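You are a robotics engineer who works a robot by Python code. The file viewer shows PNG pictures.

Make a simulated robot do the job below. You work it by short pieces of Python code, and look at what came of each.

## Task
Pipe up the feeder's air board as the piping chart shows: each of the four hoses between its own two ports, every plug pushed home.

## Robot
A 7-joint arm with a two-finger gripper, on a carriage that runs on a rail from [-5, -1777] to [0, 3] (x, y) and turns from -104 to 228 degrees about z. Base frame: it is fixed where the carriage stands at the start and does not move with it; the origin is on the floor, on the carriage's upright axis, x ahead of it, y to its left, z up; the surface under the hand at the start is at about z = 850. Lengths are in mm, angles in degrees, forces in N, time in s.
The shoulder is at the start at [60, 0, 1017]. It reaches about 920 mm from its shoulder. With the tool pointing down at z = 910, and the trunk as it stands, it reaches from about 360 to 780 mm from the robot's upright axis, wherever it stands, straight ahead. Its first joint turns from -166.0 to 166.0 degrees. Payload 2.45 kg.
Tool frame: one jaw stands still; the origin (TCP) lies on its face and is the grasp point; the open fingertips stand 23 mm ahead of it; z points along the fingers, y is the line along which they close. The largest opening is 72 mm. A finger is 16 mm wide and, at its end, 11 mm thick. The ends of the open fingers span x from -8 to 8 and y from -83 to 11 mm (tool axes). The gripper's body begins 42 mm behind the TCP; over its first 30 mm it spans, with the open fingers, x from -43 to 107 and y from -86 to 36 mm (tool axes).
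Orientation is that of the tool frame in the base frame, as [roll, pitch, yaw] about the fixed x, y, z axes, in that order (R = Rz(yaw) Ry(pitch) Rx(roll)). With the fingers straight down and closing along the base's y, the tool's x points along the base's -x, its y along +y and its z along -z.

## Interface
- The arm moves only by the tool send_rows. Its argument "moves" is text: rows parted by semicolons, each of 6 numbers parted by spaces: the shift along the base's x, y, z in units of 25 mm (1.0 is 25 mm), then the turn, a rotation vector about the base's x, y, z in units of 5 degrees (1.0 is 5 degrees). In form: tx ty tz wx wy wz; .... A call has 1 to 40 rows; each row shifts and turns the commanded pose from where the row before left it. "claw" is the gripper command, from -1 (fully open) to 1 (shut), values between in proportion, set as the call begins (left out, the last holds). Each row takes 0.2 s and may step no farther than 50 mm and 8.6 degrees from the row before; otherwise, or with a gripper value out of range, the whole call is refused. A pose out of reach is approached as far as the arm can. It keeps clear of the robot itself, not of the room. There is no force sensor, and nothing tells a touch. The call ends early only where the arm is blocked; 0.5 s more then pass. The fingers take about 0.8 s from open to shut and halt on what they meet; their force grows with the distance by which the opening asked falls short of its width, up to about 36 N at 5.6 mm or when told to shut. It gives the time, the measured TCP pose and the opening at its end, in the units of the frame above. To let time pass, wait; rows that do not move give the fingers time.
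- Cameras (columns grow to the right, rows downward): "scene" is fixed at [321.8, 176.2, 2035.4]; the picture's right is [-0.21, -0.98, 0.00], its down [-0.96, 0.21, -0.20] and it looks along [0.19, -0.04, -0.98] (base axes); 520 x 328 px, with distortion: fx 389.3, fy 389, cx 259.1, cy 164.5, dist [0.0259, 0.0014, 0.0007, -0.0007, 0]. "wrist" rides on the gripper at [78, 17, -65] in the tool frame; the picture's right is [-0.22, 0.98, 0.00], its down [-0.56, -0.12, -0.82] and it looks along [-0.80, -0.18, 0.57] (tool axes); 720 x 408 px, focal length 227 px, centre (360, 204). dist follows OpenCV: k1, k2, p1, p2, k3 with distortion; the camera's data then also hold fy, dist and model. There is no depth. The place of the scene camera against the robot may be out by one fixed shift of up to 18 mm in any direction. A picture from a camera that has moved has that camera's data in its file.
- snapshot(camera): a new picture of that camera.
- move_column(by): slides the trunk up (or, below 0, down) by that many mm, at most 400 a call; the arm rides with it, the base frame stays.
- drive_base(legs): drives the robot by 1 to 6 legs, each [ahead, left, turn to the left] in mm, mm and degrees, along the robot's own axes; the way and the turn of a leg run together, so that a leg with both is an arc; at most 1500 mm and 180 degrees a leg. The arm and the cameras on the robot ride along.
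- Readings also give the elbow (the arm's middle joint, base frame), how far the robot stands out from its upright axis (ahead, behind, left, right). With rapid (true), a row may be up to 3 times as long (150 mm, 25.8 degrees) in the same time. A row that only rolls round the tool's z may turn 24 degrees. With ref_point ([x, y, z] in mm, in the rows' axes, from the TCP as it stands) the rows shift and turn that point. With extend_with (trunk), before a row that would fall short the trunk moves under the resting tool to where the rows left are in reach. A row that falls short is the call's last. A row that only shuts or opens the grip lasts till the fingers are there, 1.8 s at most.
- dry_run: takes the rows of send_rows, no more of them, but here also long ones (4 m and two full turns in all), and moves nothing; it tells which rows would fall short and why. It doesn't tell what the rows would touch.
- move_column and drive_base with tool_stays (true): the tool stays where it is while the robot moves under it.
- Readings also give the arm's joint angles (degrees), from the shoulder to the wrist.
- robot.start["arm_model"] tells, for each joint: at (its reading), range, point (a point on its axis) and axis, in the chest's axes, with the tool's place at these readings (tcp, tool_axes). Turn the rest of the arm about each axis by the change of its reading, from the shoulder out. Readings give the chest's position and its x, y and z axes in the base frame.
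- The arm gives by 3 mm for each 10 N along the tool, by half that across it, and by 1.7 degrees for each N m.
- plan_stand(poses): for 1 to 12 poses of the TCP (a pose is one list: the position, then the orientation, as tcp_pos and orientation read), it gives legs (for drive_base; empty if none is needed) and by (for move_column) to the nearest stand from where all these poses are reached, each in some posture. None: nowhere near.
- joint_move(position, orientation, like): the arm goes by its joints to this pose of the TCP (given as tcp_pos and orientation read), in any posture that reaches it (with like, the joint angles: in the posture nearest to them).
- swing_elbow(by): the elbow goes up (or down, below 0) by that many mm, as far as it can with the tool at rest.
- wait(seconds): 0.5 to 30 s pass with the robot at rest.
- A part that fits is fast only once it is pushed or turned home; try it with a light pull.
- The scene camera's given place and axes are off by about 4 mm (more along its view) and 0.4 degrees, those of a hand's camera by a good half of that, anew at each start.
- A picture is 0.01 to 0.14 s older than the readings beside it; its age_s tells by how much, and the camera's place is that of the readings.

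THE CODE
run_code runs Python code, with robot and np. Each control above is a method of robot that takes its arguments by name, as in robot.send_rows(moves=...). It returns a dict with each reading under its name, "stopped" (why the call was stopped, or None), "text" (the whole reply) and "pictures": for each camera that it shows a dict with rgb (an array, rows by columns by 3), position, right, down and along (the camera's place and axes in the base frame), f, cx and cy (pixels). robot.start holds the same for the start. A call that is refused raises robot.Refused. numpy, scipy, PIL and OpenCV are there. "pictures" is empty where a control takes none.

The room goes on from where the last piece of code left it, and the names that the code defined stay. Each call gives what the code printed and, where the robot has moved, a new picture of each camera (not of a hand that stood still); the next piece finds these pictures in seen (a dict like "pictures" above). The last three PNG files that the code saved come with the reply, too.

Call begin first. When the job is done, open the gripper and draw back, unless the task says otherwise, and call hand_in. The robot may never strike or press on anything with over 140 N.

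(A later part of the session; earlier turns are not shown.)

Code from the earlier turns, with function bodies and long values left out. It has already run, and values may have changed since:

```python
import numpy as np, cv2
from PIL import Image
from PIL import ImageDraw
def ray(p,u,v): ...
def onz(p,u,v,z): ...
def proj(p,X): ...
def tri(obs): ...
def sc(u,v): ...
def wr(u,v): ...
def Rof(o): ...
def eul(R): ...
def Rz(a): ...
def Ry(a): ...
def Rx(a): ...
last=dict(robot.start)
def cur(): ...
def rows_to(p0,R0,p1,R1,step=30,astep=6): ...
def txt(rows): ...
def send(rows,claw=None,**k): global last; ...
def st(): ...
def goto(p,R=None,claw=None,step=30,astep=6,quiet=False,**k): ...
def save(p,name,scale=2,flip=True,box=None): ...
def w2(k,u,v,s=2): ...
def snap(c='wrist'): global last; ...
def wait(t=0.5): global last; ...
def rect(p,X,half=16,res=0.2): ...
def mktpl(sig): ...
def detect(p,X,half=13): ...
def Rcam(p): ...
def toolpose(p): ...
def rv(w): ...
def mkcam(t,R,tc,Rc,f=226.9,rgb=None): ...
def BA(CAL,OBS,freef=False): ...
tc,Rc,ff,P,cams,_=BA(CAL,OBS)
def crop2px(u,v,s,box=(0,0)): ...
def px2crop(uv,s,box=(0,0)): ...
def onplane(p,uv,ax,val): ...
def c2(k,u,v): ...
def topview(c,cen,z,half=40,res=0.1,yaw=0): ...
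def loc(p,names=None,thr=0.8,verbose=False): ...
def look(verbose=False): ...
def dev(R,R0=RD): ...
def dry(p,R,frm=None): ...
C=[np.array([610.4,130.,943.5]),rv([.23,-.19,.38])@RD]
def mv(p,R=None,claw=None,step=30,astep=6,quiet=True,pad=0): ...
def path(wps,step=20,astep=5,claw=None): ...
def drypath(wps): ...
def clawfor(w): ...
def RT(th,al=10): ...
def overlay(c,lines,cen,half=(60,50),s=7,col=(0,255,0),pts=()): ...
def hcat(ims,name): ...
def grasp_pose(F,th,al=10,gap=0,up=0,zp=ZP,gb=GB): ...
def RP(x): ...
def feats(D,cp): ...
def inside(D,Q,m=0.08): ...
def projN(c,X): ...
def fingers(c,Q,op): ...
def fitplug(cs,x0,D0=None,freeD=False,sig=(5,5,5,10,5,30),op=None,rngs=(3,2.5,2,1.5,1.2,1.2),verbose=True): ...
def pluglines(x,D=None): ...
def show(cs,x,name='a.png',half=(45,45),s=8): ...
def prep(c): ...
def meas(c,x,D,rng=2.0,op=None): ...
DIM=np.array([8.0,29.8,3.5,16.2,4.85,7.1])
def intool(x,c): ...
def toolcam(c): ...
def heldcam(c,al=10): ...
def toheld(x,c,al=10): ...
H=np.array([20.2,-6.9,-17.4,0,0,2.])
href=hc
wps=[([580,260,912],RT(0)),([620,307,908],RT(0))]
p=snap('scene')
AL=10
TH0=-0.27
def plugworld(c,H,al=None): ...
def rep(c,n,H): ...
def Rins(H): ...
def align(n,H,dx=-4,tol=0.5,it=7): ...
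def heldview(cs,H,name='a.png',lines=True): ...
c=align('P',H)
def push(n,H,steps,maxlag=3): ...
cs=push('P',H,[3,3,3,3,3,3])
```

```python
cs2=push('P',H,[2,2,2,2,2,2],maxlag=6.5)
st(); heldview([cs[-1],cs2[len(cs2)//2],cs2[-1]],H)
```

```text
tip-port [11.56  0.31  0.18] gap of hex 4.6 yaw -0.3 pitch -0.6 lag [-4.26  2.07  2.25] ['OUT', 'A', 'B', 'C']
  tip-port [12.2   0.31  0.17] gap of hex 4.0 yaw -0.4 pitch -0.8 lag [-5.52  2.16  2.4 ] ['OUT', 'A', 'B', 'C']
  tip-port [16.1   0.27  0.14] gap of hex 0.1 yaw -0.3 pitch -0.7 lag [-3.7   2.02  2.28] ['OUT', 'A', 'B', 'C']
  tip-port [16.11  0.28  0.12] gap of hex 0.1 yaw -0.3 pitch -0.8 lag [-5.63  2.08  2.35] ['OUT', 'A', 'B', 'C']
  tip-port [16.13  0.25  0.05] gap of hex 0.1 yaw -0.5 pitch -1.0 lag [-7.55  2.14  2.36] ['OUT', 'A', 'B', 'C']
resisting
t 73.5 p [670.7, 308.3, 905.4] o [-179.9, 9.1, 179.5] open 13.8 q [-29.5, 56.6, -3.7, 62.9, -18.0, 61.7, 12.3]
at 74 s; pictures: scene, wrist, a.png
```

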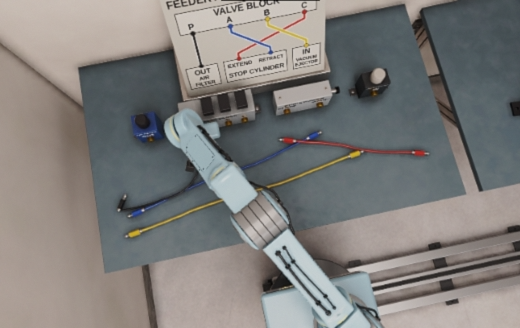

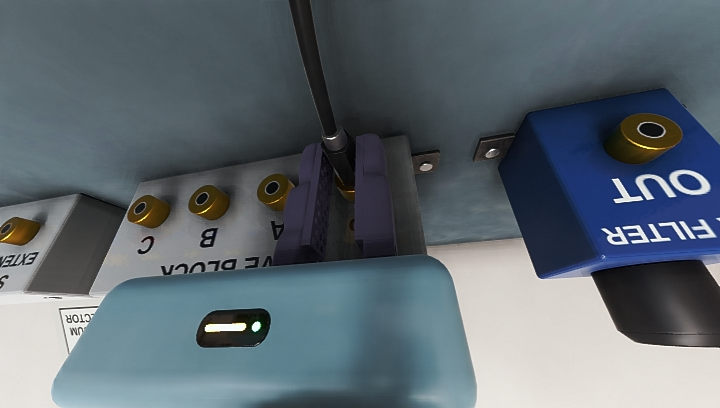

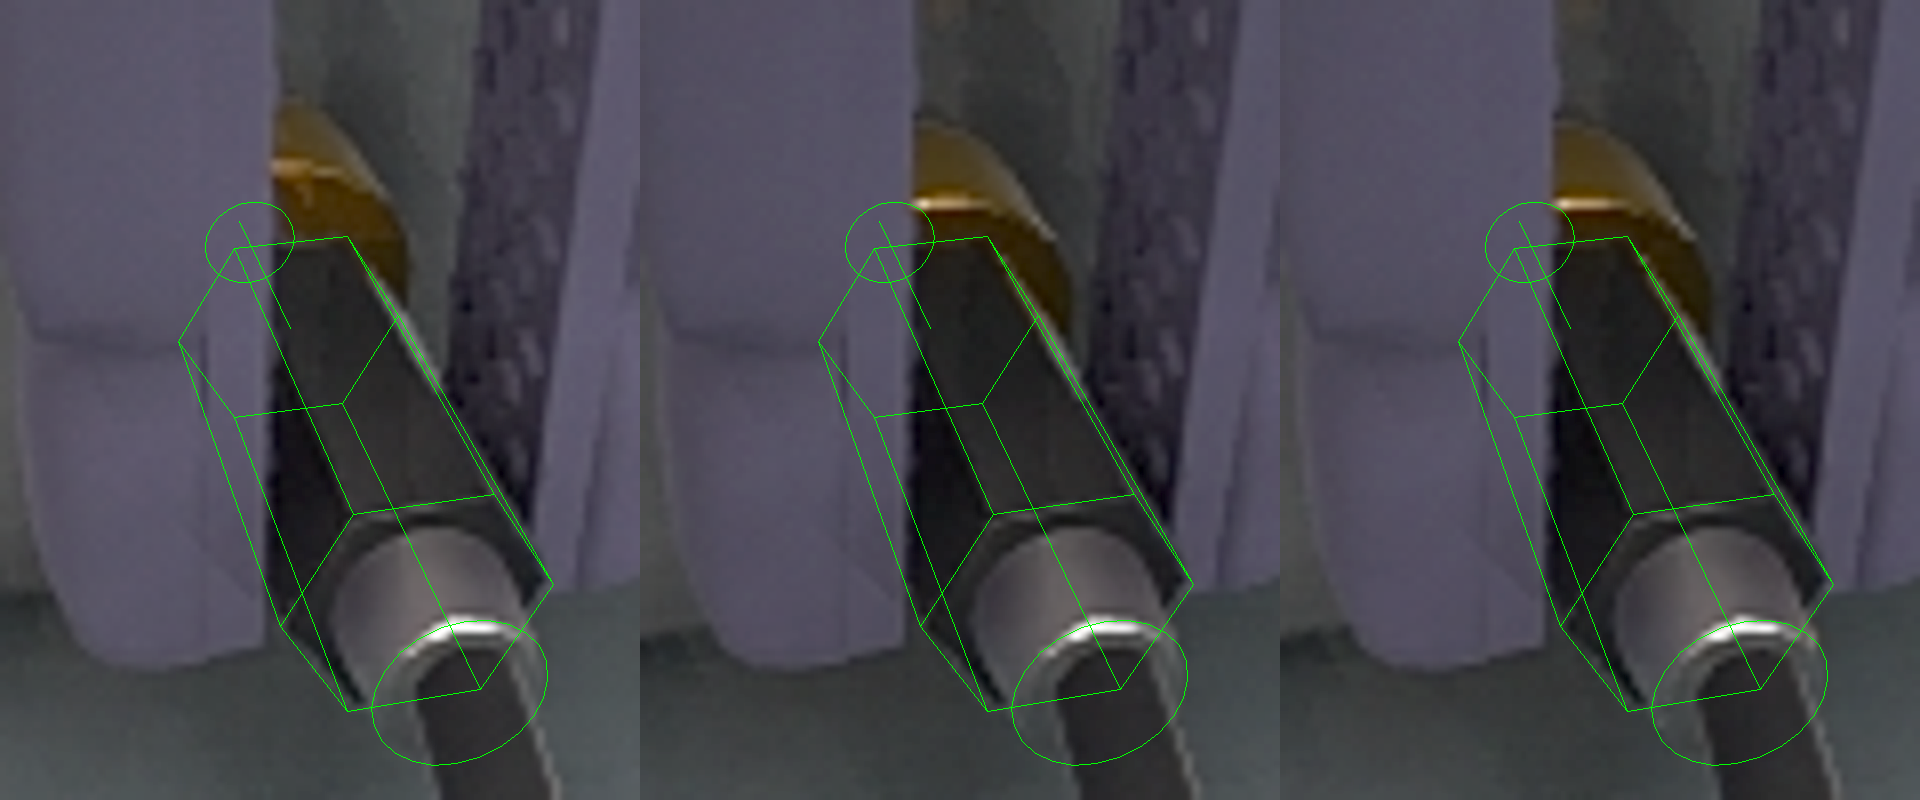

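```python
def tug(n,H,c,pull=2.8):
    lag=c['t'][0]-C[0][0]
    mv(C[0]+[lag,0,0],step=4,pad=1); c=look(); rep(c,n,H)
    mv(C[0]+[-pull,0,0],pad=2); c=look(); print('pull:'); e=rep(c,n,H); cp=c
    mv(C[0]+[pull+0.8,0,0],pad=1); c=look(); rep(c,n,H)
    return e[0]>15.3,cp
def release(w=24):
    send([np.zeros(6)]*3,claw=clawfor(w))
    mv(C[0]+C[1]@np.array([0,3.5,0]),pad=1)
    mv(C[0]+[-4,0,25],step=10); mv(C[0]+[-35,0,25],step=20)
ok,cp=tug('P',H,cs2[-1]); print(ok)
if ok:
    release(); st()
    c=look(True); x,_=fitplug([c],np.r_[P['P'],0,0,0],sig=(1,.3,.3,1,1,10),op=24); print(x[:3]-P['P'])
    show([c],x,'a.png')
```

```text
tip-port [16.17  0.21  0.14] gap of hex 0.0 yaw -0.1 pitch -0.1 lag [-0.27  1.84  1.92] ['OUT', 'A', 'B', 'C']
pull:
  tip-port [16.14  0.23  0.17] gap of hex 0.1 yaw 0.2 pitch 0.3 lag [2.36 1.65 1.73] ['OUT', 'A', 'B', 'C']
  tip-port [16.14  0.22  0.13] gap of hex 0.1 yaw -0.0 pitch -0.2 lag [-1.09  1.8   1.95] ['OUT', 'A', 'B', 'C']
True
t 79.2 p [634.0, 312.6, 955.3] o [179.9, 10.0, 179.4] open 24.1 q [-32.3, 47.8, -4.5, 72.1, -18.1, 60.2, 15.0]
loc ['OUT', 'B', 'C'] corr [ 0.15 -0.51  0.17] cost 1.7
fit [691.26 300.64 886.74   0.09   0.57   1.57] sd [0.47 0.16 0.27 0.34 0.62 1.23] n [56] rms 0.56 
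[-0.22 -0.13 -0.06]
at 79 s; pictures: scene, wrist, a.png
```

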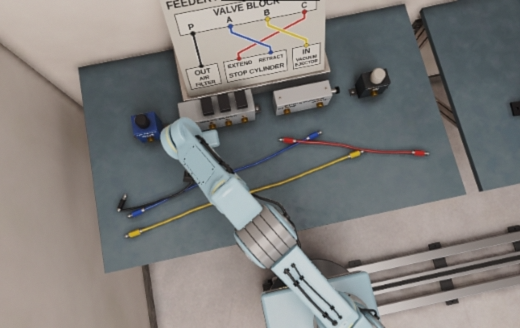

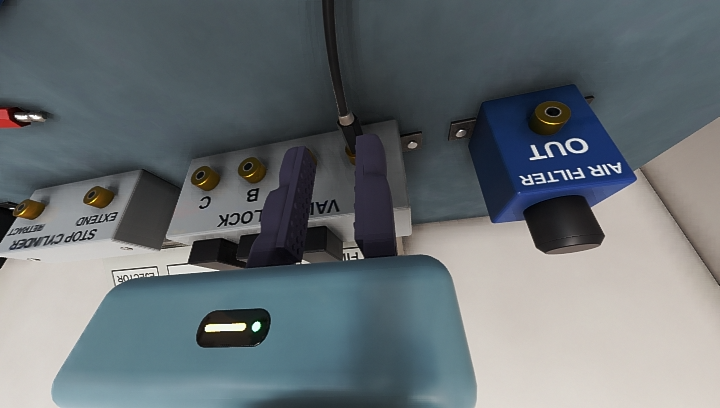

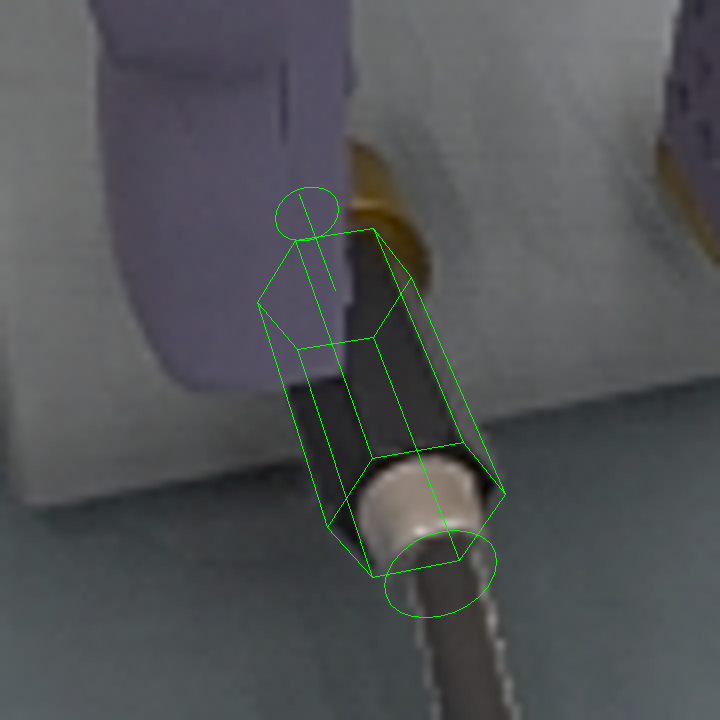

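```python
# scene camera shift from known ports
def scene():
    p=snap('scene'); return p
wps=[([520,380,990],RT(30,0)),([480,480,975],RT(30,0))]
if drypath(wps): path(wps,30,7,claw=clawfor(32))
c=look(True); cA=c
def gridtop(c,cen,half=100,res=0.25,z=858,name='a.png',step=20):
    im=Image.fromarray(topview(c,cen,z,half,res)).point(lambda v:255*(v/255)**0.7); d=ImageDraw.Draw(im); n=im.width
    for xx in range(int(np.ceil((cen[0]-half)/step))*step,int(cen[0]+half)+1,step):
        v=(cen[0]+half-xx)/res; d.line([(0,v),(n,v)],fill=(0,160,0)); d.text((2,v+1),str(xx),fill=(255,255,0))
    for yy in range(int(np.ceil((cen[1]-half)/step))*step,int(cen[1]+half)+1,step):
        u=(cen[1]+half-yy)/res; d.line([(u,0),(u,n)],fill=(0,160,0)); d.text((u+2,2),str(yy),fill=(255,255,0))
    if name: im.save(name)
    return im
gridtop(c,(530,540))
```

```text
dry: every row is in reach
t 81.4 p [480.4, 482.4, 974.9] o [180.0, -0.1, -150.0] open 32.6 q [-46.5, 48.7, 4.9, 66.1, -25.8, 77.2, -0.4]
loc ['A', 'B'] corr [-0.17  0.1  -0.01] cost 2.6
at 81 s; pictures: scene, wrist, a.png
```

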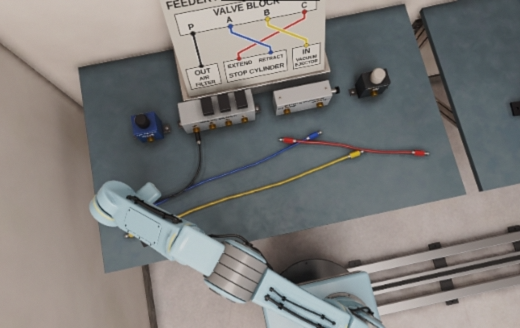

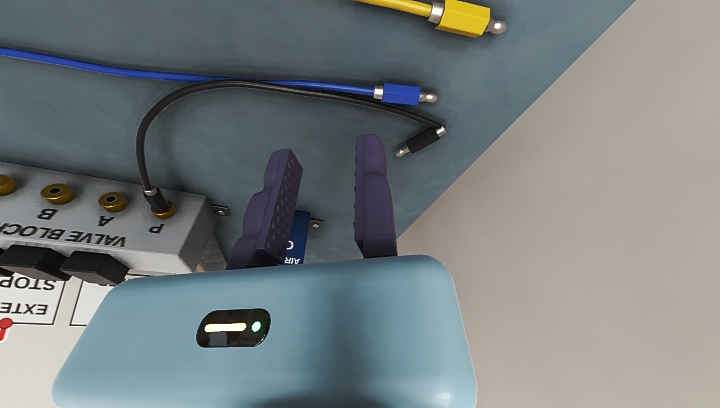

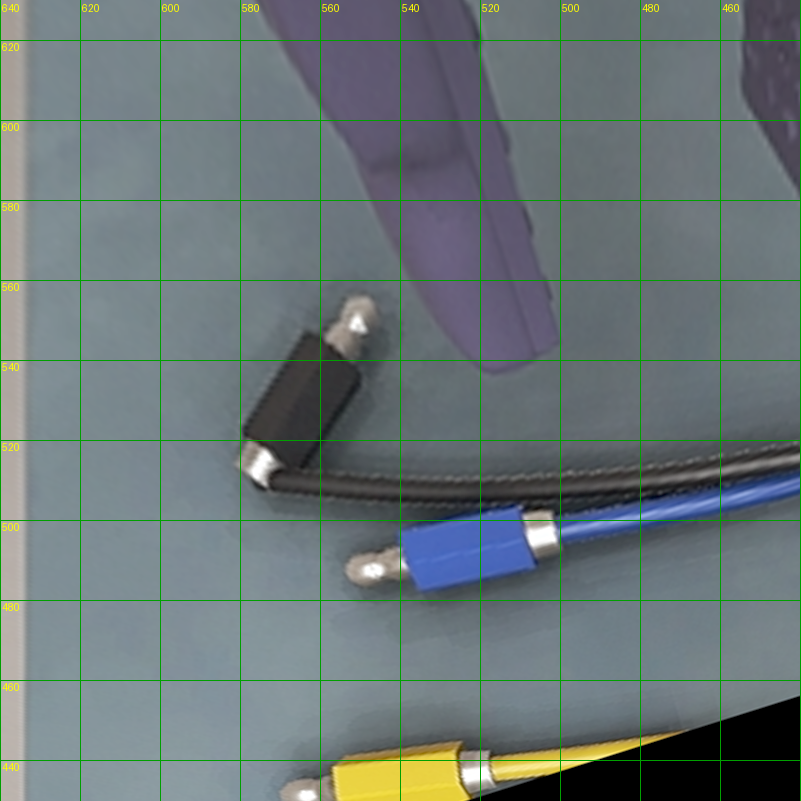

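```python
Sn=seen['scene']
for uv in [(262,293),(371,277),(335,281)]: print(uv,onz(Sn,*uv,840))
print(robot.plan_stand(poses=[list(grasp_pose([541,557,858],-33,12,gb=13)[0])+list(eul(RT(-33,12))),[678,448,904]+list(eul(RT(0,12)))]))
# knob front: silhouettes in three views
im=[]
for k in (cams[14],cams[8],cams[1]):
    a=np.radians(np.arange(0,361,15)); L=[np.c_[738+20*np.cos(a),440.8+20*np.sin(a),np.full(len(a),z)] for z in (940,970)]
    im.append(overlay(k,L,np.array([730,441,950.]),(70,70),4))
hcat(im,'a.png')
```

```text
(262, 293) [178.03 198.96 840.  ]
(371, 277) [ 153.63 -124.79  840.  ]
(335, 281) [165.05 -18.35 840.  ]
{'stopped': None, 'text': 'legs: None\nby: None', 'legs': None, 'by': None, 'pictures': {}}
at 81 s; pictures: scene, wrist, a.png
```

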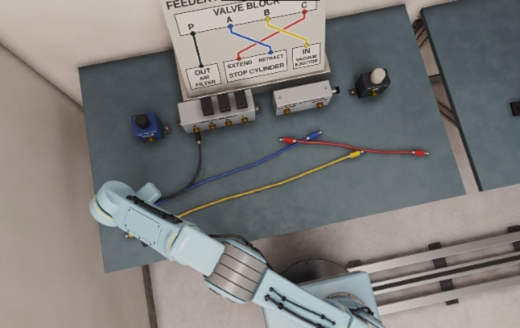

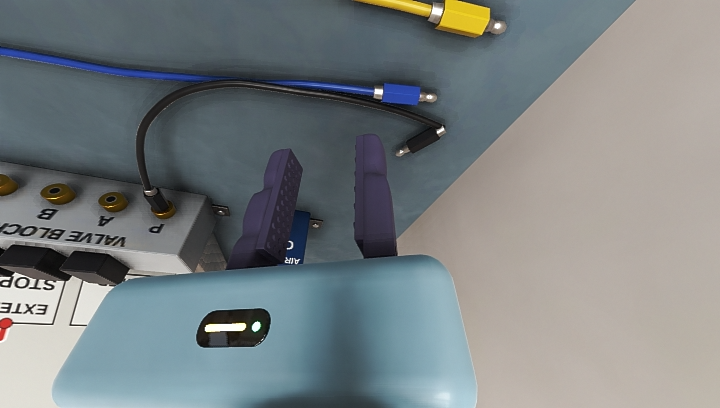

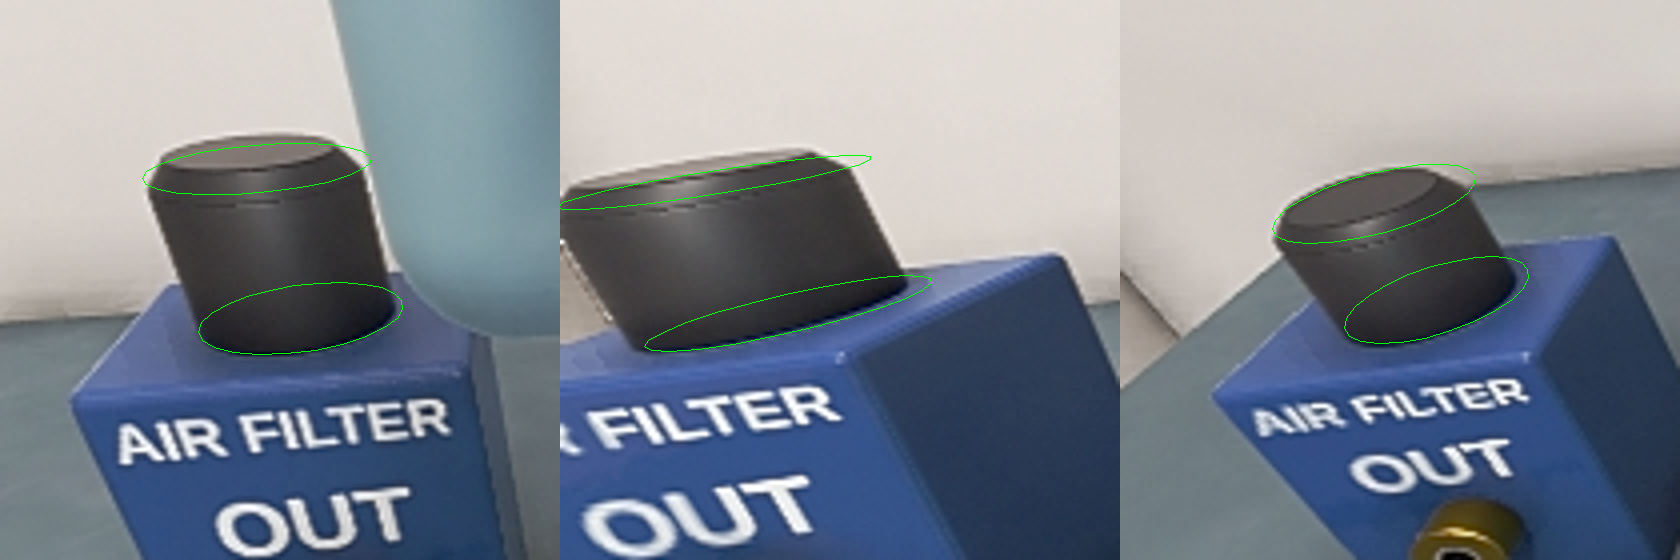

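```python
for al in (0,10,15,20):
    p,R=grasp_pose([541,557,858],-33,al,gb=13)
    print('grasp',al,robot.plan_stand(poses=[[float(v) for v in np.r_[p,eul(R)]]])['text'].replace('\n',' '))
    p,R=grasp_pose(P['OUT']+[6,0,0],0,al,gb=15)
    print('OUT',al,p,robot.plan_stand(poses=[[float(v) for v in np.r_[p,eul(R)]]])['text'].replace('\n',' '))
```

```text
grasp 0 legs: None by: None
OUT 0 [683.08 448.8  905.06] legs: None by: None
grasp 10 legs: None by: None
OUT 10 [679.9  448.8  904.79] legs: None by: None
grasp 15 legs: None by: None
OUT 15 [678.35 448.8  904.44] legs: None by: None
grasp 20 legs: None by: None
OUT 20 [676.82 448.8  903.96] legs: None by: None
at 81 s; pictures: scene, wrist
```

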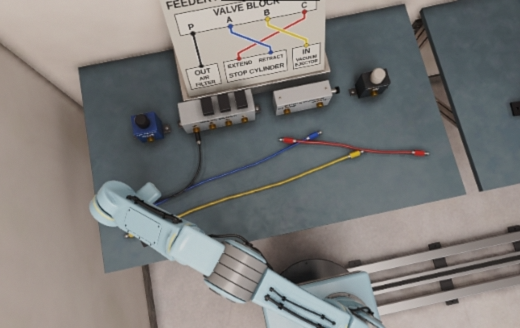

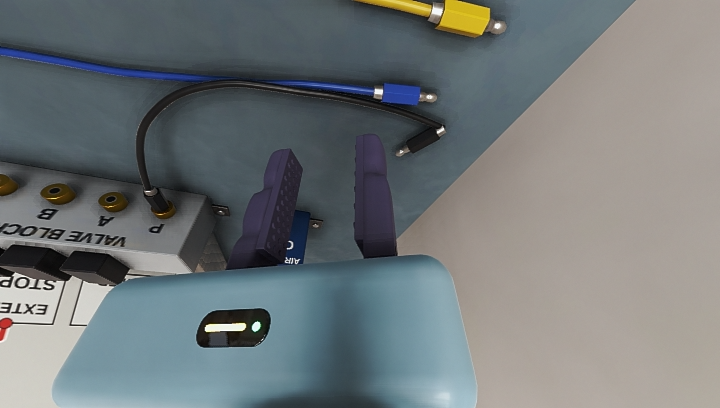

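```python
r=robot.drive_base(legs=[[0,0,38]],tool_stays=True); last=r; print(r['text'])
r=robot.move_column(by=40,tool_stays=True); last=r; print(r['text'])
c=look(True); print(c['t']-C[0],dev(c['R'],C[1]))
C[0],C[1]=c['t'].copy(),c['R'].copy()
for al in (10,13,16):
    p,R=grasp_pose([541,557,858],-33,al,gb=13,gap=5); drypath([(p+[0,0,50],R),(p,R)])
    p,R=grasp_pose(P['OUT']+[9,0,0],0,al,gb=13); drypath([(p-[50,0,0],R),(p,R)])
```

```text
clock: 87.2
tcp_pos: [482.6, 480.8, 974.5]
orientation: [-180.0, -0.2, -150.2]
opening: 32.6
joint angles: [-10.0, 45.8, -4.0, 72.0, -17.4, 73.6, -6.8]
elbow: [263.4, 268.0, 1273.6]
trunk travel left (down, up): [-500.0, 90.0]
robot x, y, heading: [-1.7, 2.0, 38.0]
stands out: [730.0, 1318.0, 243.0, 1642.0]
chest position: [0.1, 0.2, 1017.7]
chest axes: [[0.7903, 0.6127, 0.0], [-0.6127, 0.7903, 0.0001], [0.0001, 0.0, 1.0]]
clock: 88.6
tcp_pos: [482.5, 480.7, 974.4]
orientation: [-180.0, -0.2, -150.2]
opening: 32.6
joint angles: [-9.7, 48.3, -3.5, 74.3, -15.5, 67.7, -4.8]
elbow: [270.8, 274.7, 1299.7]
trunk travel left (down, up): [-540.0, 50.0]
robot x, y, heading: [-1.7, 2.0, 38.0]
stands out: [729.0, 1318.0, 243.0, 1642.0]
chest position: [0.5, -0.7, 1056.6]
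chest axes: [[0.7903, 0.6127, 0.0], [-0.6127, 0.7903, 0.0], [0.0, 0.0, 1.0]]
loc ['A', 'B'] corr [-0.26  0.14 -0.06] cost 1.2
[ 2.21  1.   -0.42] [-0.16  0.13 -0.18]
dry: every row is in reach
dry: every row is in reach
dry: every row is in reach
dry: every row is in reach
dry: every row is in reach
dry: every row is in reach
at 89 s; pictures: scene, wrist
```

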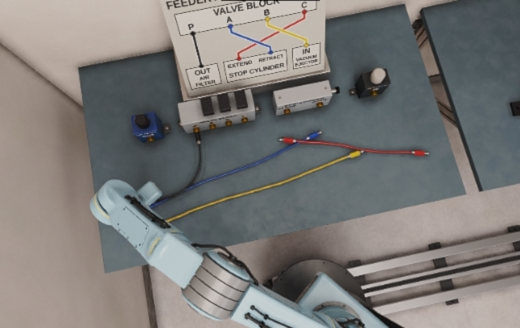

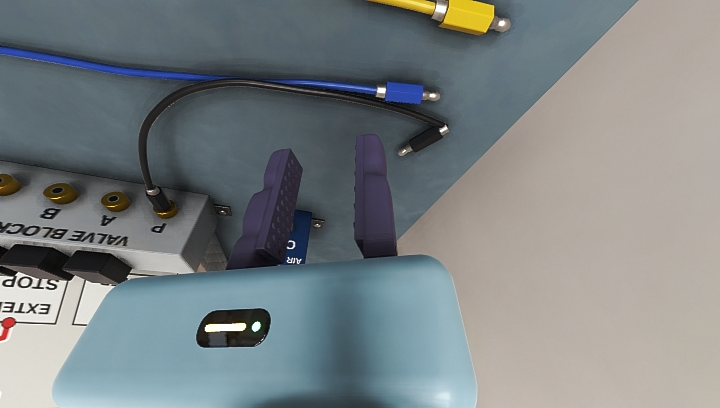

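```python
AL=13
def zpfor(al,clear=1.0): return 23-(7-clear-8*np.sin(np.radians(al)))/np.cos(np.radians(al))
print(zpfor(10),zpfor(13))
x,_=fitplug([cA],[541,557,858,-33,0,0],sig=(3,3,.3,5,1,5))
p,R=grasp_pose(x[:3],x[3],AL,gap=5,up=40,zp=zpfor(AL),gb=13)
wps=[([510,540,960],RT(-10,8)),(p+[0,0,20],R),(p,R)]
if drypath(wps): path(wps,20,6,claw=clawfor(24))
c=look(True); cH=c; print(c['t']-C[0],dev(c['R'],C[1]))
x,_=fitplug([c],x,sig=(3,3,.3,5,1,5),op=24); intool(x,c)
x2,_=fitplug([c,cA],x,sig=(3,3,2,5,5,5))
show([cA,c],x)
```

```text
18.31805617435325 18.689120882244154
fit [540.74 556.38 858.02 -32.92   0.21   5.09] sd [0.23 0.19 0.28 0.64 0.66 1.47] n [80] rms 0.49 
dry: every row is in reach
t 91.4 p [533.1, 576.6, 916.6] o [-179.8, 13.0, 146.9] open 24.5 q [-19.6, 74.0, -25.5, 32.5, -13.7, 88.0, 54.3]
[ 0.18 -0.09  1.07] [-0.14  0.06 -0.19]
fit [541.19 555.68 858.   -33.34   0.71   3.  ] sd [0.21 0.24 0.27 0.17 0.3  0.63] n [83] rms 0.50 
in tool: front [ -3.98 -13.15  61.82] axis [-0.977, -0.004, 0.213] tilt -12.3 yaw -0.2 at x=0: [ -0.   -13.14  60.96]
fit [540.78 556.1  858.34 -33.36   0.35   3.22] sd [0.08 0.07 0.1  0.15 0.22 0.58] n [82, 81] rms 0.58
at 91 s; pictures: scene, wrist, a.png
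```

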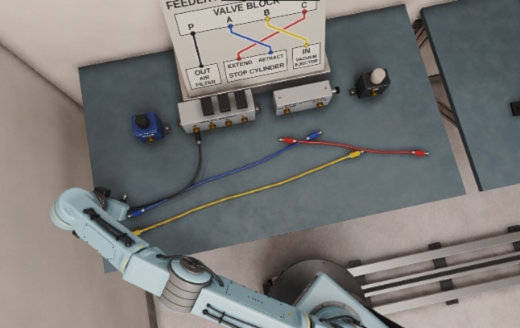

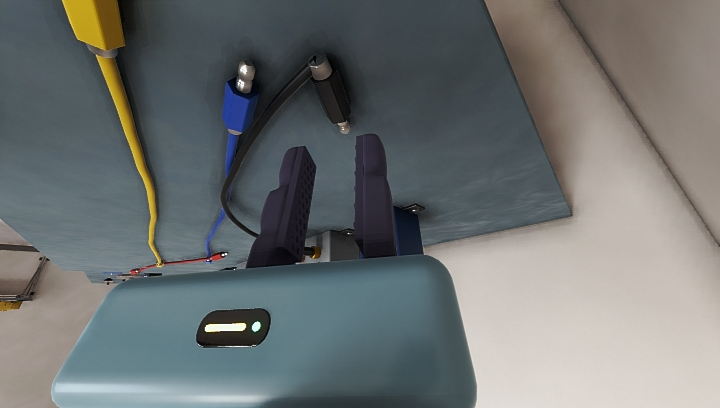

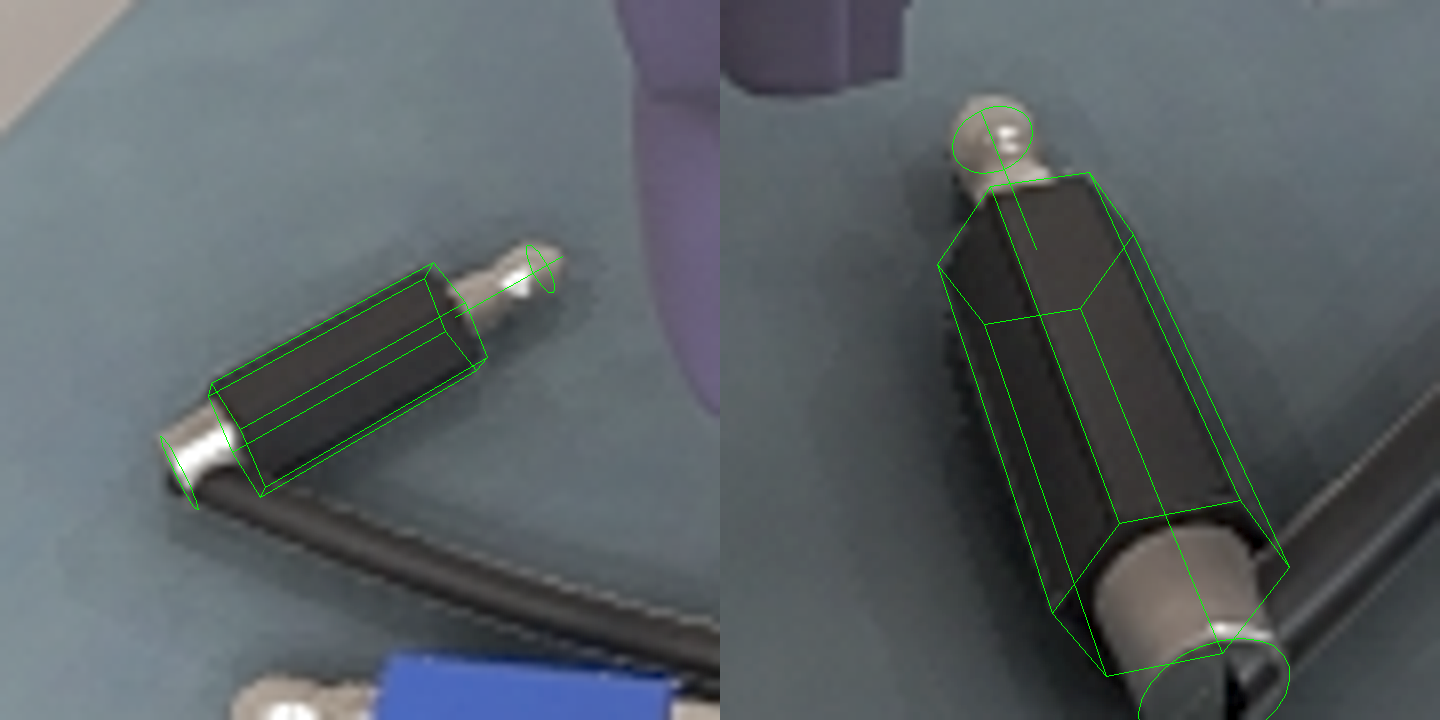

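```python
def refit(x,op):
    c=look(); x1,_=fitplug([c],x,sig=(1.5,1.5,.25,1.5,.4,3),op=op); intool(x1,c); return c,x1
def corr(c,x1,gb,gap,up,zp=None):
    p,R=grasp_pose(x1[:3]-gb*RP(x1)[:,0],x1[3],AL,gap=gap,up=up,zp=zp or zpfor(AL),gb=0)
    return p-c['t']
def descend(x,gb,gap,zp=None):
    op=last['opening']
    p,R=grasp_pose(x[:3]-gb*RP(x)[:,0],x[3],AL,gap=gap,up=14,zp=zp or zpfor(AL),gb=0); mv(p,R,step=12,pad=1)
    c1,x1=refit(x,op); d=corr(c1,x1,gb,gap,1.5,zp); print('move',d)
    if np.hypot(d[0],d[1])>1: mv(C[0]+[d[0],d[1],0]); d[:2]=0
    mv(C[0]+d,step=6,pad=1)
    c2,x2=refit(x1,op); print('left',corr(c2,x2,gb,gap,0,zp))
    hcat([overlay(k,pluglines(xx),xx[:3]-12*RP(xx)[:,0],(60,55),7) for k,xx in((c1,x1),(c2,x2))],'a.png')
    return c2,x2
x[2]=858.2
c,x=descend(x,13,6.3)
```

```text
fit [540.19 556.85 858.18 -33.16   0.61   3.03] sd [0.21 0.25 0.21 0.16 0.22 0.55] n [83] rms 0.59 
in tool: front [ -8.88 -12.86  35.02] axis [-0.977, 0.007, 0.213] tilt -12.3 yaw 0.4 at x=0: [  0.   -12.91  33.09]
move [  0.     1.49 -12.55]
fit [540.31 557.47 858.14 -32.78   0.7    2.64] sd [0.24 0.29 0.21 0.18 0.21 0.65] n [73] rms 0.64 
in tool: front [-12.33 -14.66  22.03] axis [-0.977, 0.013, 0.211] tilt -12.2 yaw 0.7 at x=0: [  0.   -14.82  19.36]
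left [-0.73 -0.28 -0.62]
at 94 s; pictures: scene, wrist, a.png
```

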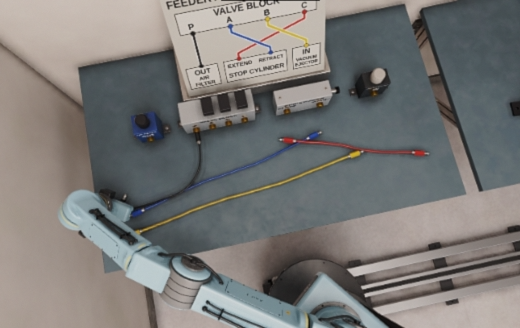

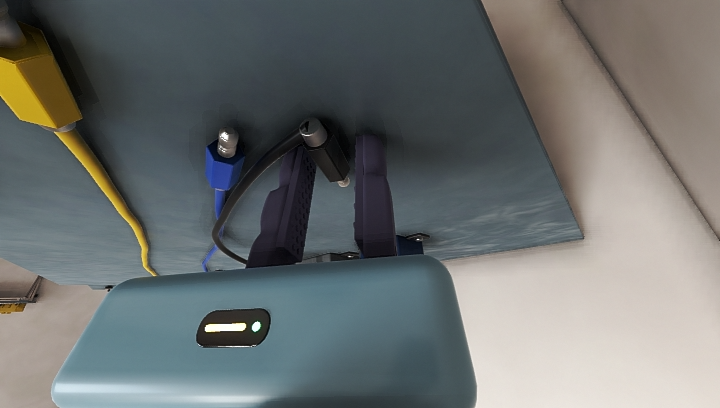

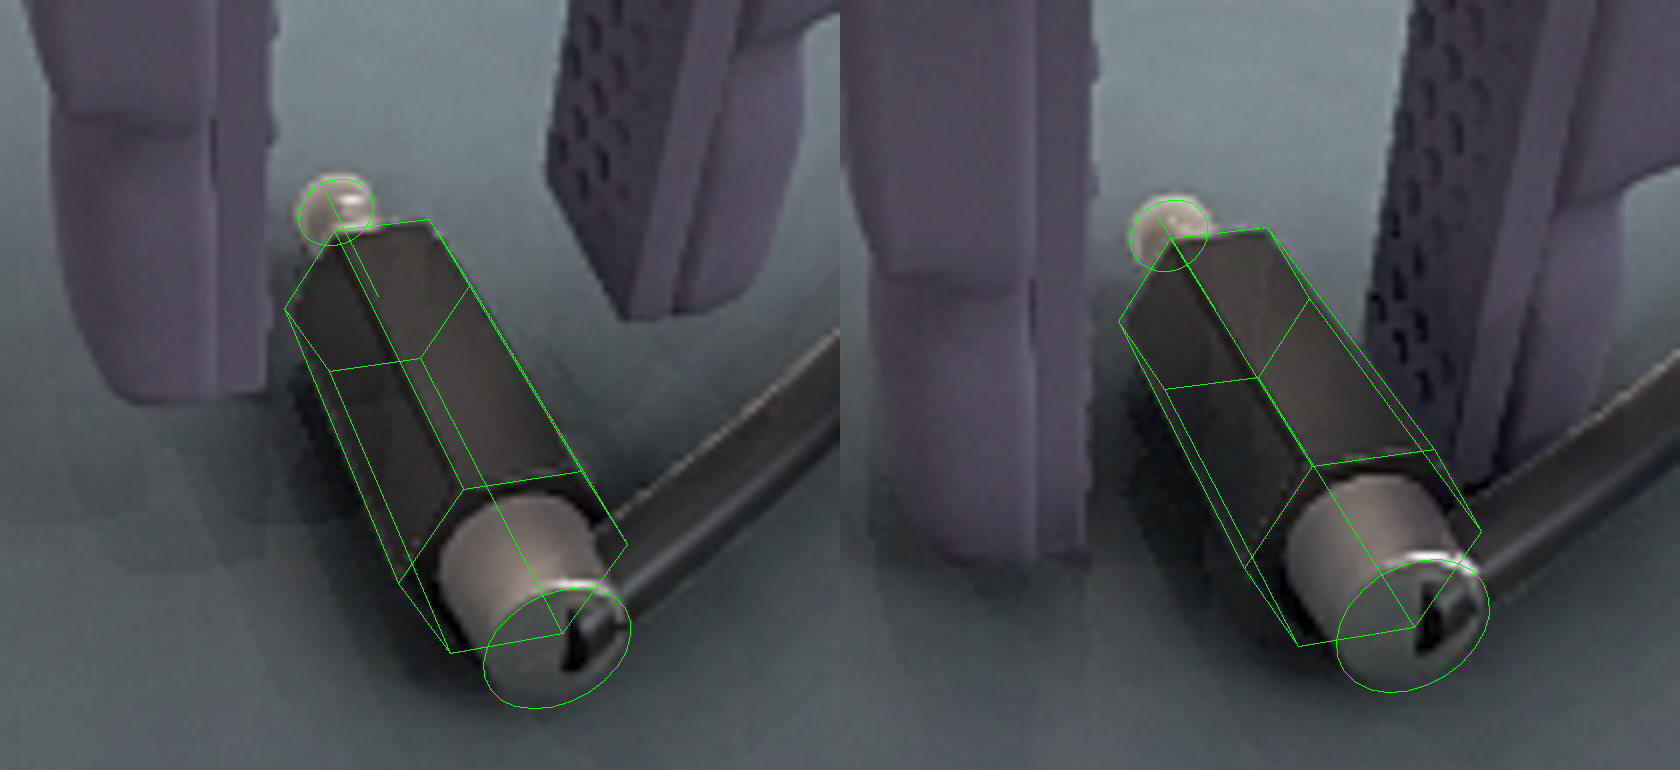

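```python
def closeon(c,x,gb,zp=None,lift=30,pre=None):
    d=corr(c,x,gb,0.5,0,zp); print('shift',d)
    mv(C[0]+d,pad=1,claw=pre)
    c1,x1=refit(x,last['opening']); h0=toheld(x1,c1,AL); print('before closing',h0)
    if last['opening']>23: send([np.zeros(6)]*2,claw=clawfor(19))
    send([np.zeros(6)]*4,claw=1); st()
    c2=look()
    mv(C[0]+[0,0,lift],step=10,pad=1); st()
    c3=look(); h=h0.copy(); h[1]=-last['opening']/2; h[3]=0
    hh,_=fitplug([heldcam(c3,AL)],h,sig=(.4,.4,.7,.7,1.5,5),op=last['opening'])
    hcat([overlay(heldcam(k,AL),pluglines(v),hh[:3]-[10,0,0],(40,50),7) for k,v in ((c1,h0),(c2,hh),(c3,hh))],'a.png')
    return h0,hh,c3
mv(C[0]+C[1]@np.array([0,-3,0]),claw=clawfor(21),pad=1)
c,x=refit(x,21)
h0,hh,href=closeon(c,x,13,pre=clawfor(17.6))
```

```text
fit [539.62 557.47 857.99 -31.86   0.54   1.8 ] sd [0.25 0.28 0.21 0.22 0.23 0.67] n [62] rms 0.61 
in tool: front [-11.1  -11.54  22.83] axis [-0.977, 0.028, 0.213] tilt -12.3 yaw 1.6 at x=0: [  0.   -11.85  20.42]
shift [-3.25 -2.11 -1.7 ]
fit [541.8  556.06 858.16 -32.64   0.36   1.23] sd [0.41 0.38 0.23 0.34 0.38 0.67] n [41] rms 0.64 
in tool: front [-15.8   -7.4   21.15] axis [-0.976, 0.014, 0.217] tilt -12.5 yaw 0.8 at x=0: [-0.   -7.63 17.64]
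before closing [ 20.15  -7.4  -17.06   0.81   0.46   1.34]
t 96.7 p [529.5, 573.5, 874.5] o [-179.9, 12.8, 146.5] open 14.4 q [-20.3, 75.3, -24.6, 37.1, -11.4, 80.9, 57.8]
t 97.9 p [529.4, 573.7, 903.6] o [-179.9, 12.8, 146.5] open 14.4 q [-20.2, 73.4, -25.1, 36.3, -12.6, 84.3, 56.0]
fit [ 20.29  -6.46 -17.08  -0.48  -2.2    2.41] sd [0.36 0.23 0.43 0.35 0.67 0.77] n [36] rms 0.70
at 98 s; pictures: scene, wrist, a.png
```

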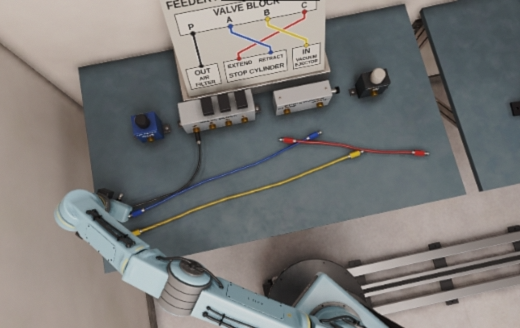

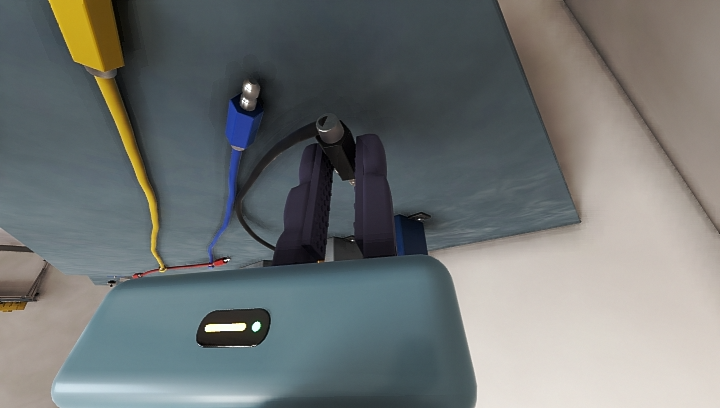

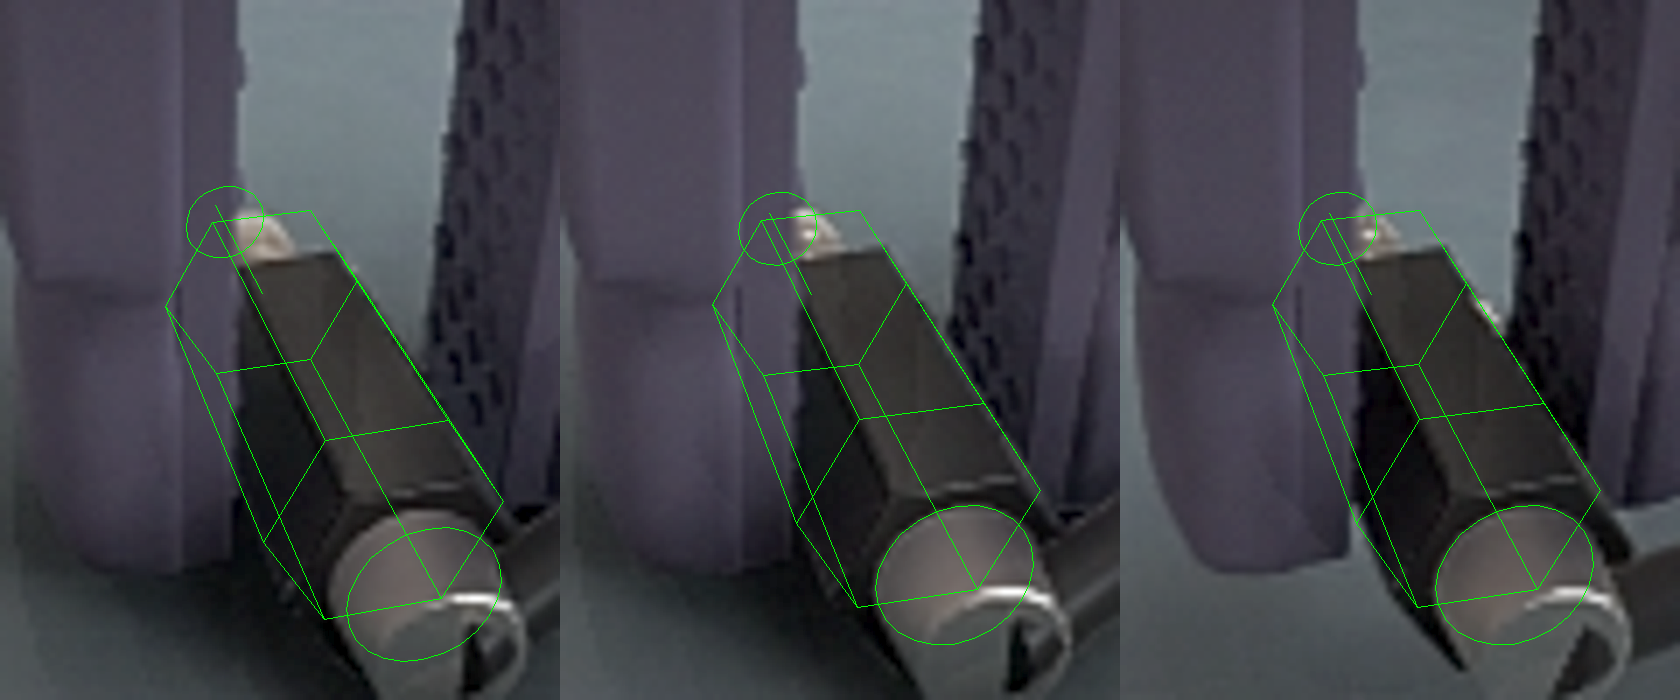

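```python
def score(cs,x,op):
    s_=0
    for c in cs:
        ok,n,q,w=meas(c,x,DIM,1.5,op); Rp=RP(x); pts,_=feats(DIM,Rp.T@(c['position']-x[:3])); e=((projN(c,pts@Rp.T+x[:3])-q)*n).sum(1)
        s_+=(w*np.exp(-.5*(e/.5)**2))[ok].sum()
    return s_
def multifit(cs,x,offs,sig,op=None):
    out=[]
    for o in offs:
        x0=np.array(x,float); x0[:3]+=RP(x)@np.array(o[:3],float)
        if len(o)>3: x0[3:]+=o[3:]
        h,_=fitplug(cs,x0,sig=sig,op=op,verbose=False); out.append((score(cs,h,op),h))
    out.sort(key=lambda a:-a[0])
    for s_,h in out[:4]: print('  %.1f'%s_,h)
    return out[0][1]
hc=heldcam(href,AL)
hh=multifit([hc],np.array([15,-7.2,-17.2,0,0,2.]),[(d,0,0) for d in (-3,-1.5,0,1.5,3)],(1.5,.4,.4,.7,1,5),14.4)
hcat([overlay(hc,pluglines(hh),hh[:3]-[14,0,0],(45,50),9)],'a.png')
```

```text
35.1 [ 14.75  -6.77 -17.47   0.18   0.24   2.37]
  35.0 [ 14.55  -6.72 -17.38   0.14   0.12   2.45]
  34.6 [ 15.18  -6.86 -17.65   0.26   0.47   2.23]
  34.4 [ 15.52  -6.96 -17.78   0.3    0.68   1.98]
at 98 s; pictures: a.png
```

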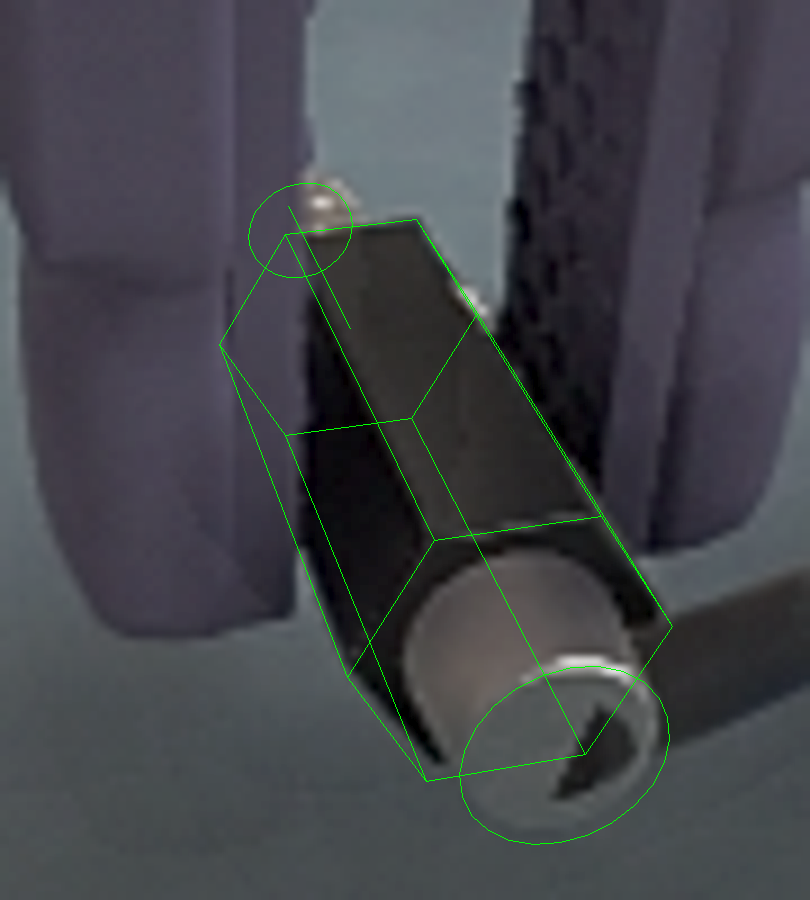

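```python
H=np.array([14.9,-6.9,-17.5,0,0,2.])
wps=[([580,520,910],RT(-10,AL)),([625,450,908],RT(0,AL))]
if drypath(wps): path(wps,15,5)
c=look(True); hh,_=fitplug([heldcam(c,AL)],H,sig=(.5,.5,.5,1,2,8),op=last['opening'])
c=align('OUT',H)
heldview([href,c],H); st()
```

```text
dry: every row is in reach
t 100.6 p [625.3, 449.7, 906.7] o [-179.8, 13.1, 179.9] open 14.4 q [-5.5, 62.9, -13.2, 57.5, -10.8, 58.5, 19.8]
loc ['A', 'B', 'C'] corr [ 0.44  0.25 -0.39] cost 2.6
fit [ 15.08  -7.15 -17.54  -0.54   0.9    2.31] sd [0.38 0.15 0.24 0.25 0.37 0.7 ] n [54] rms 0.62 
  tip-port [-12.08  -1.62  -0.45] gap of hex 28.3 yaw -0.1 pitch -0.0 lag [-0.1  -1.69 -0.46] ['A', 'B', 'C']
  tip-port [-4.45  0.08  0.89] gap of hex 20.7 yaw -0.1 pitch 0.0 lag [-0.48 -1.13  0.55] ['A', 'B', 'C']
  tip-port [-4.08  0.92  0.73] gap of hex 20.3 yaw -0.1 pitch 0.0 lag [-0.1  -0.21  1.01] ['A', 'B', 'C']
  tip-port [-3.67 -0.    0.85] gap of hex 19.9 yaw -0.1 pitch 0.0 lag [ 0.29 -0.52  1.63] ['A', 'B', 'C']
  tip-port [-3.45 -0.23 -0.36] gap of hex 19.6 yaw -0.1 pitch 0.1 lag [ 0.51 -0.73  1.  ] ['A', 'B', 'C']
t 104.5 p [656.8, 446.6, 903.6] o [-179.8, 13.1, 179.8] open 14.4 q [-2.7, 68.0, -13.3, 46.2, -12.3, 65.5, 16.1]
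at 105 s; pictures: scene, wrist, a.png
```

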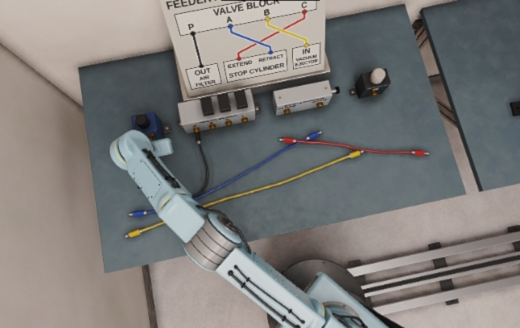

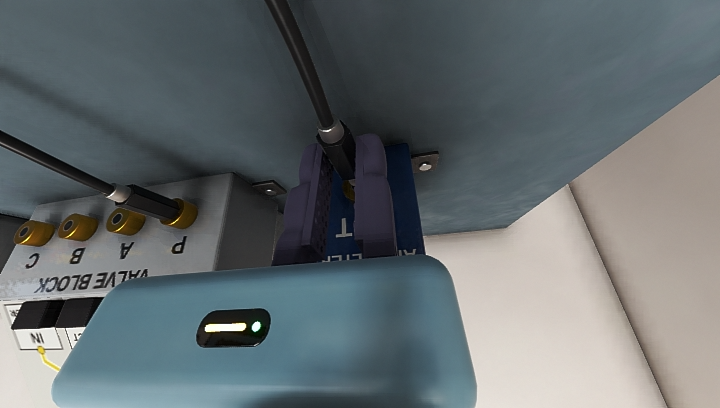

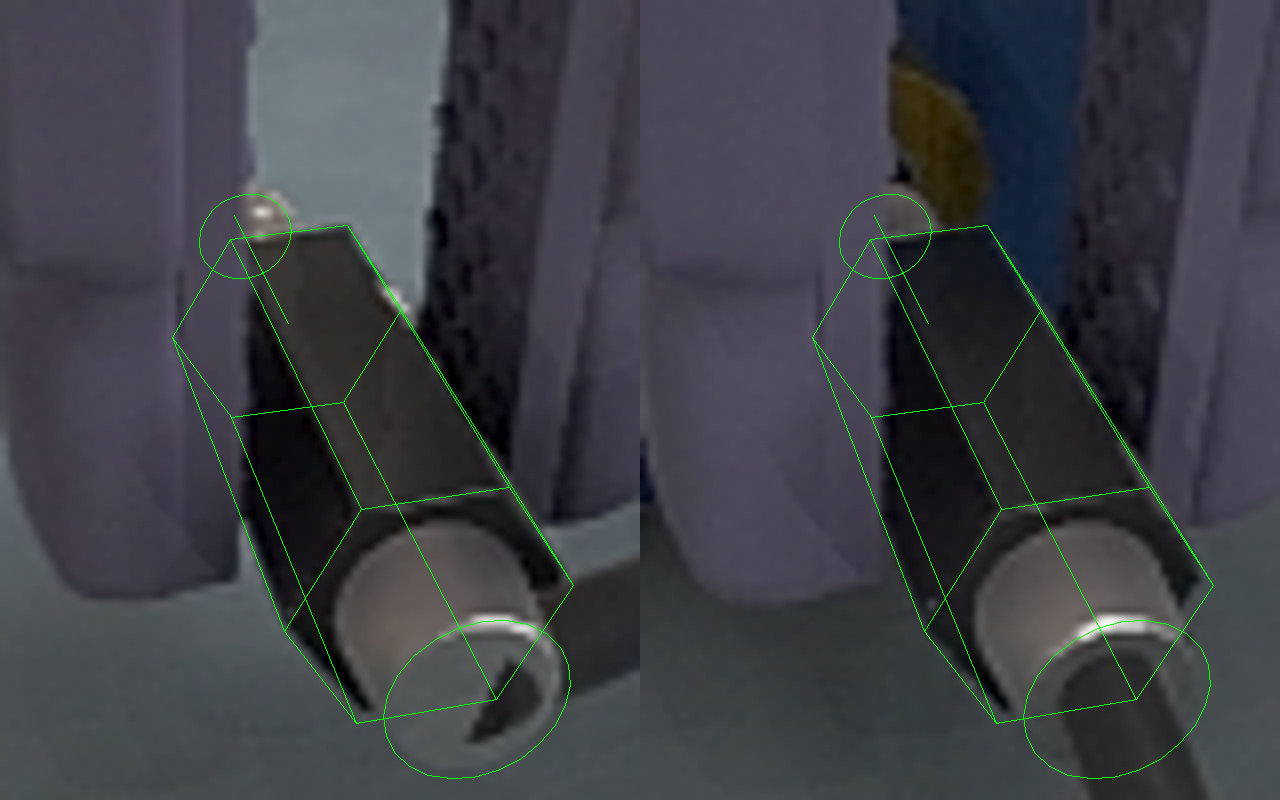

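```python
def insert(n,H,c):
    lag0=c['t'][0]-C[0][0]; prev=-9; cs=[]
    for i in range(16):
        r=mv(C[0]+[3 if prev<9 else 2,0,0],pad=1); c=look(); e=rep(c,n,H); cs.append(c); lag=c['t'][0]-C[0][0]-lag0
        if r['stopped']: return False,cs
        if e[0]<6 and lag<-4: print('caught at the mouth'); return False,cs
        if e[0]>15.2 and e[0]-prev<0.4 and lag<-4.5: print('home'); return True,cs
        if lag<-9: print('resists'); return False,cs
        prev=e[0]
    return False,cs
c0=c; ok,cs=insert('OUT',H,c); st(); heldview([c0,cs[len(cs)//2],cs[-1]],H)
```

```text
tip-port [-0.45 -0.36 -0.77] gap of hex 16.7 yaw -0.1 pitch 0.1 lag [ 0.5  -0.85  0.58] ['A', 'B', 'C']
  tip-port [ 2.3   0.52 -0.24] gap of hex 13.9 yaw -0.1 pitch 0.0 lag [0.28 0.03 1.15] ['A', 'B', 'C']
  tip-port [ 4.26  0.39 -0.01] gap of hex 11.9 yaw -0.2 pitch 0.0 lag [-0.75 -0.07  1.38] ['A', 'B']
  tip-port [6.95 0.69 0.17] gap of hex 9.2 yaw -0.2 pitch -0.0 lag [-1.05  0.23  1.59] ['A', 'B']
  tip-port [8.98 0.71 0.22] gap of hex 7.2 yaw -0.2 pitch -0.2 lag [-1.99  0.24  1.71] ['A', 'B']
  tip-port [10.31  0.63  0.16] gap of hex 5.9 yaw -0.4 pitch -0.3 lag [-3.58  0.29  1.72] ['A', 'B']
  tip-port [11.28  0.02 -0.27] gap of hex 4.9 yaw -0.4 pitch -0.4 lag [-4.57 -0.25  1.33] ['A', 'B']
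  tip-port [14.19  0.9   0.53] gap of hex 2.0 yaw -0.4 pitch -0.5 lag [-3.64  0.52  2.21] ['A', 'B']
  tip-port [15.24  0.98  0.31] gap of hex 1.0 yaw -0.3 pitch -0.5 lag [-4.61  0.58  1.97] ['A', 'B']
  tip-port [14.95  1.17  0.46] gap of hex 1.2 yaw -0.3 pitch -0.6 lag [-6.85  0.76  2.2 ] ['A', 'B']
  tip-port [15.31  0.97  0.29] gap of hex 0.9 yaw -0.5 pitch -1.0 lag [-8.37  0.69  2.2 ] ['A', 'B']
home
t 110.3 p [676.1, 448.8, 904.1] o [-179.9, 12.0, 179.5] open 14.4 q [-0.4, 74.3, -13.9, 32.0, -14.6, 76.3, 12.1]
at 110 s; pictures: scene, wrist, a.png
```

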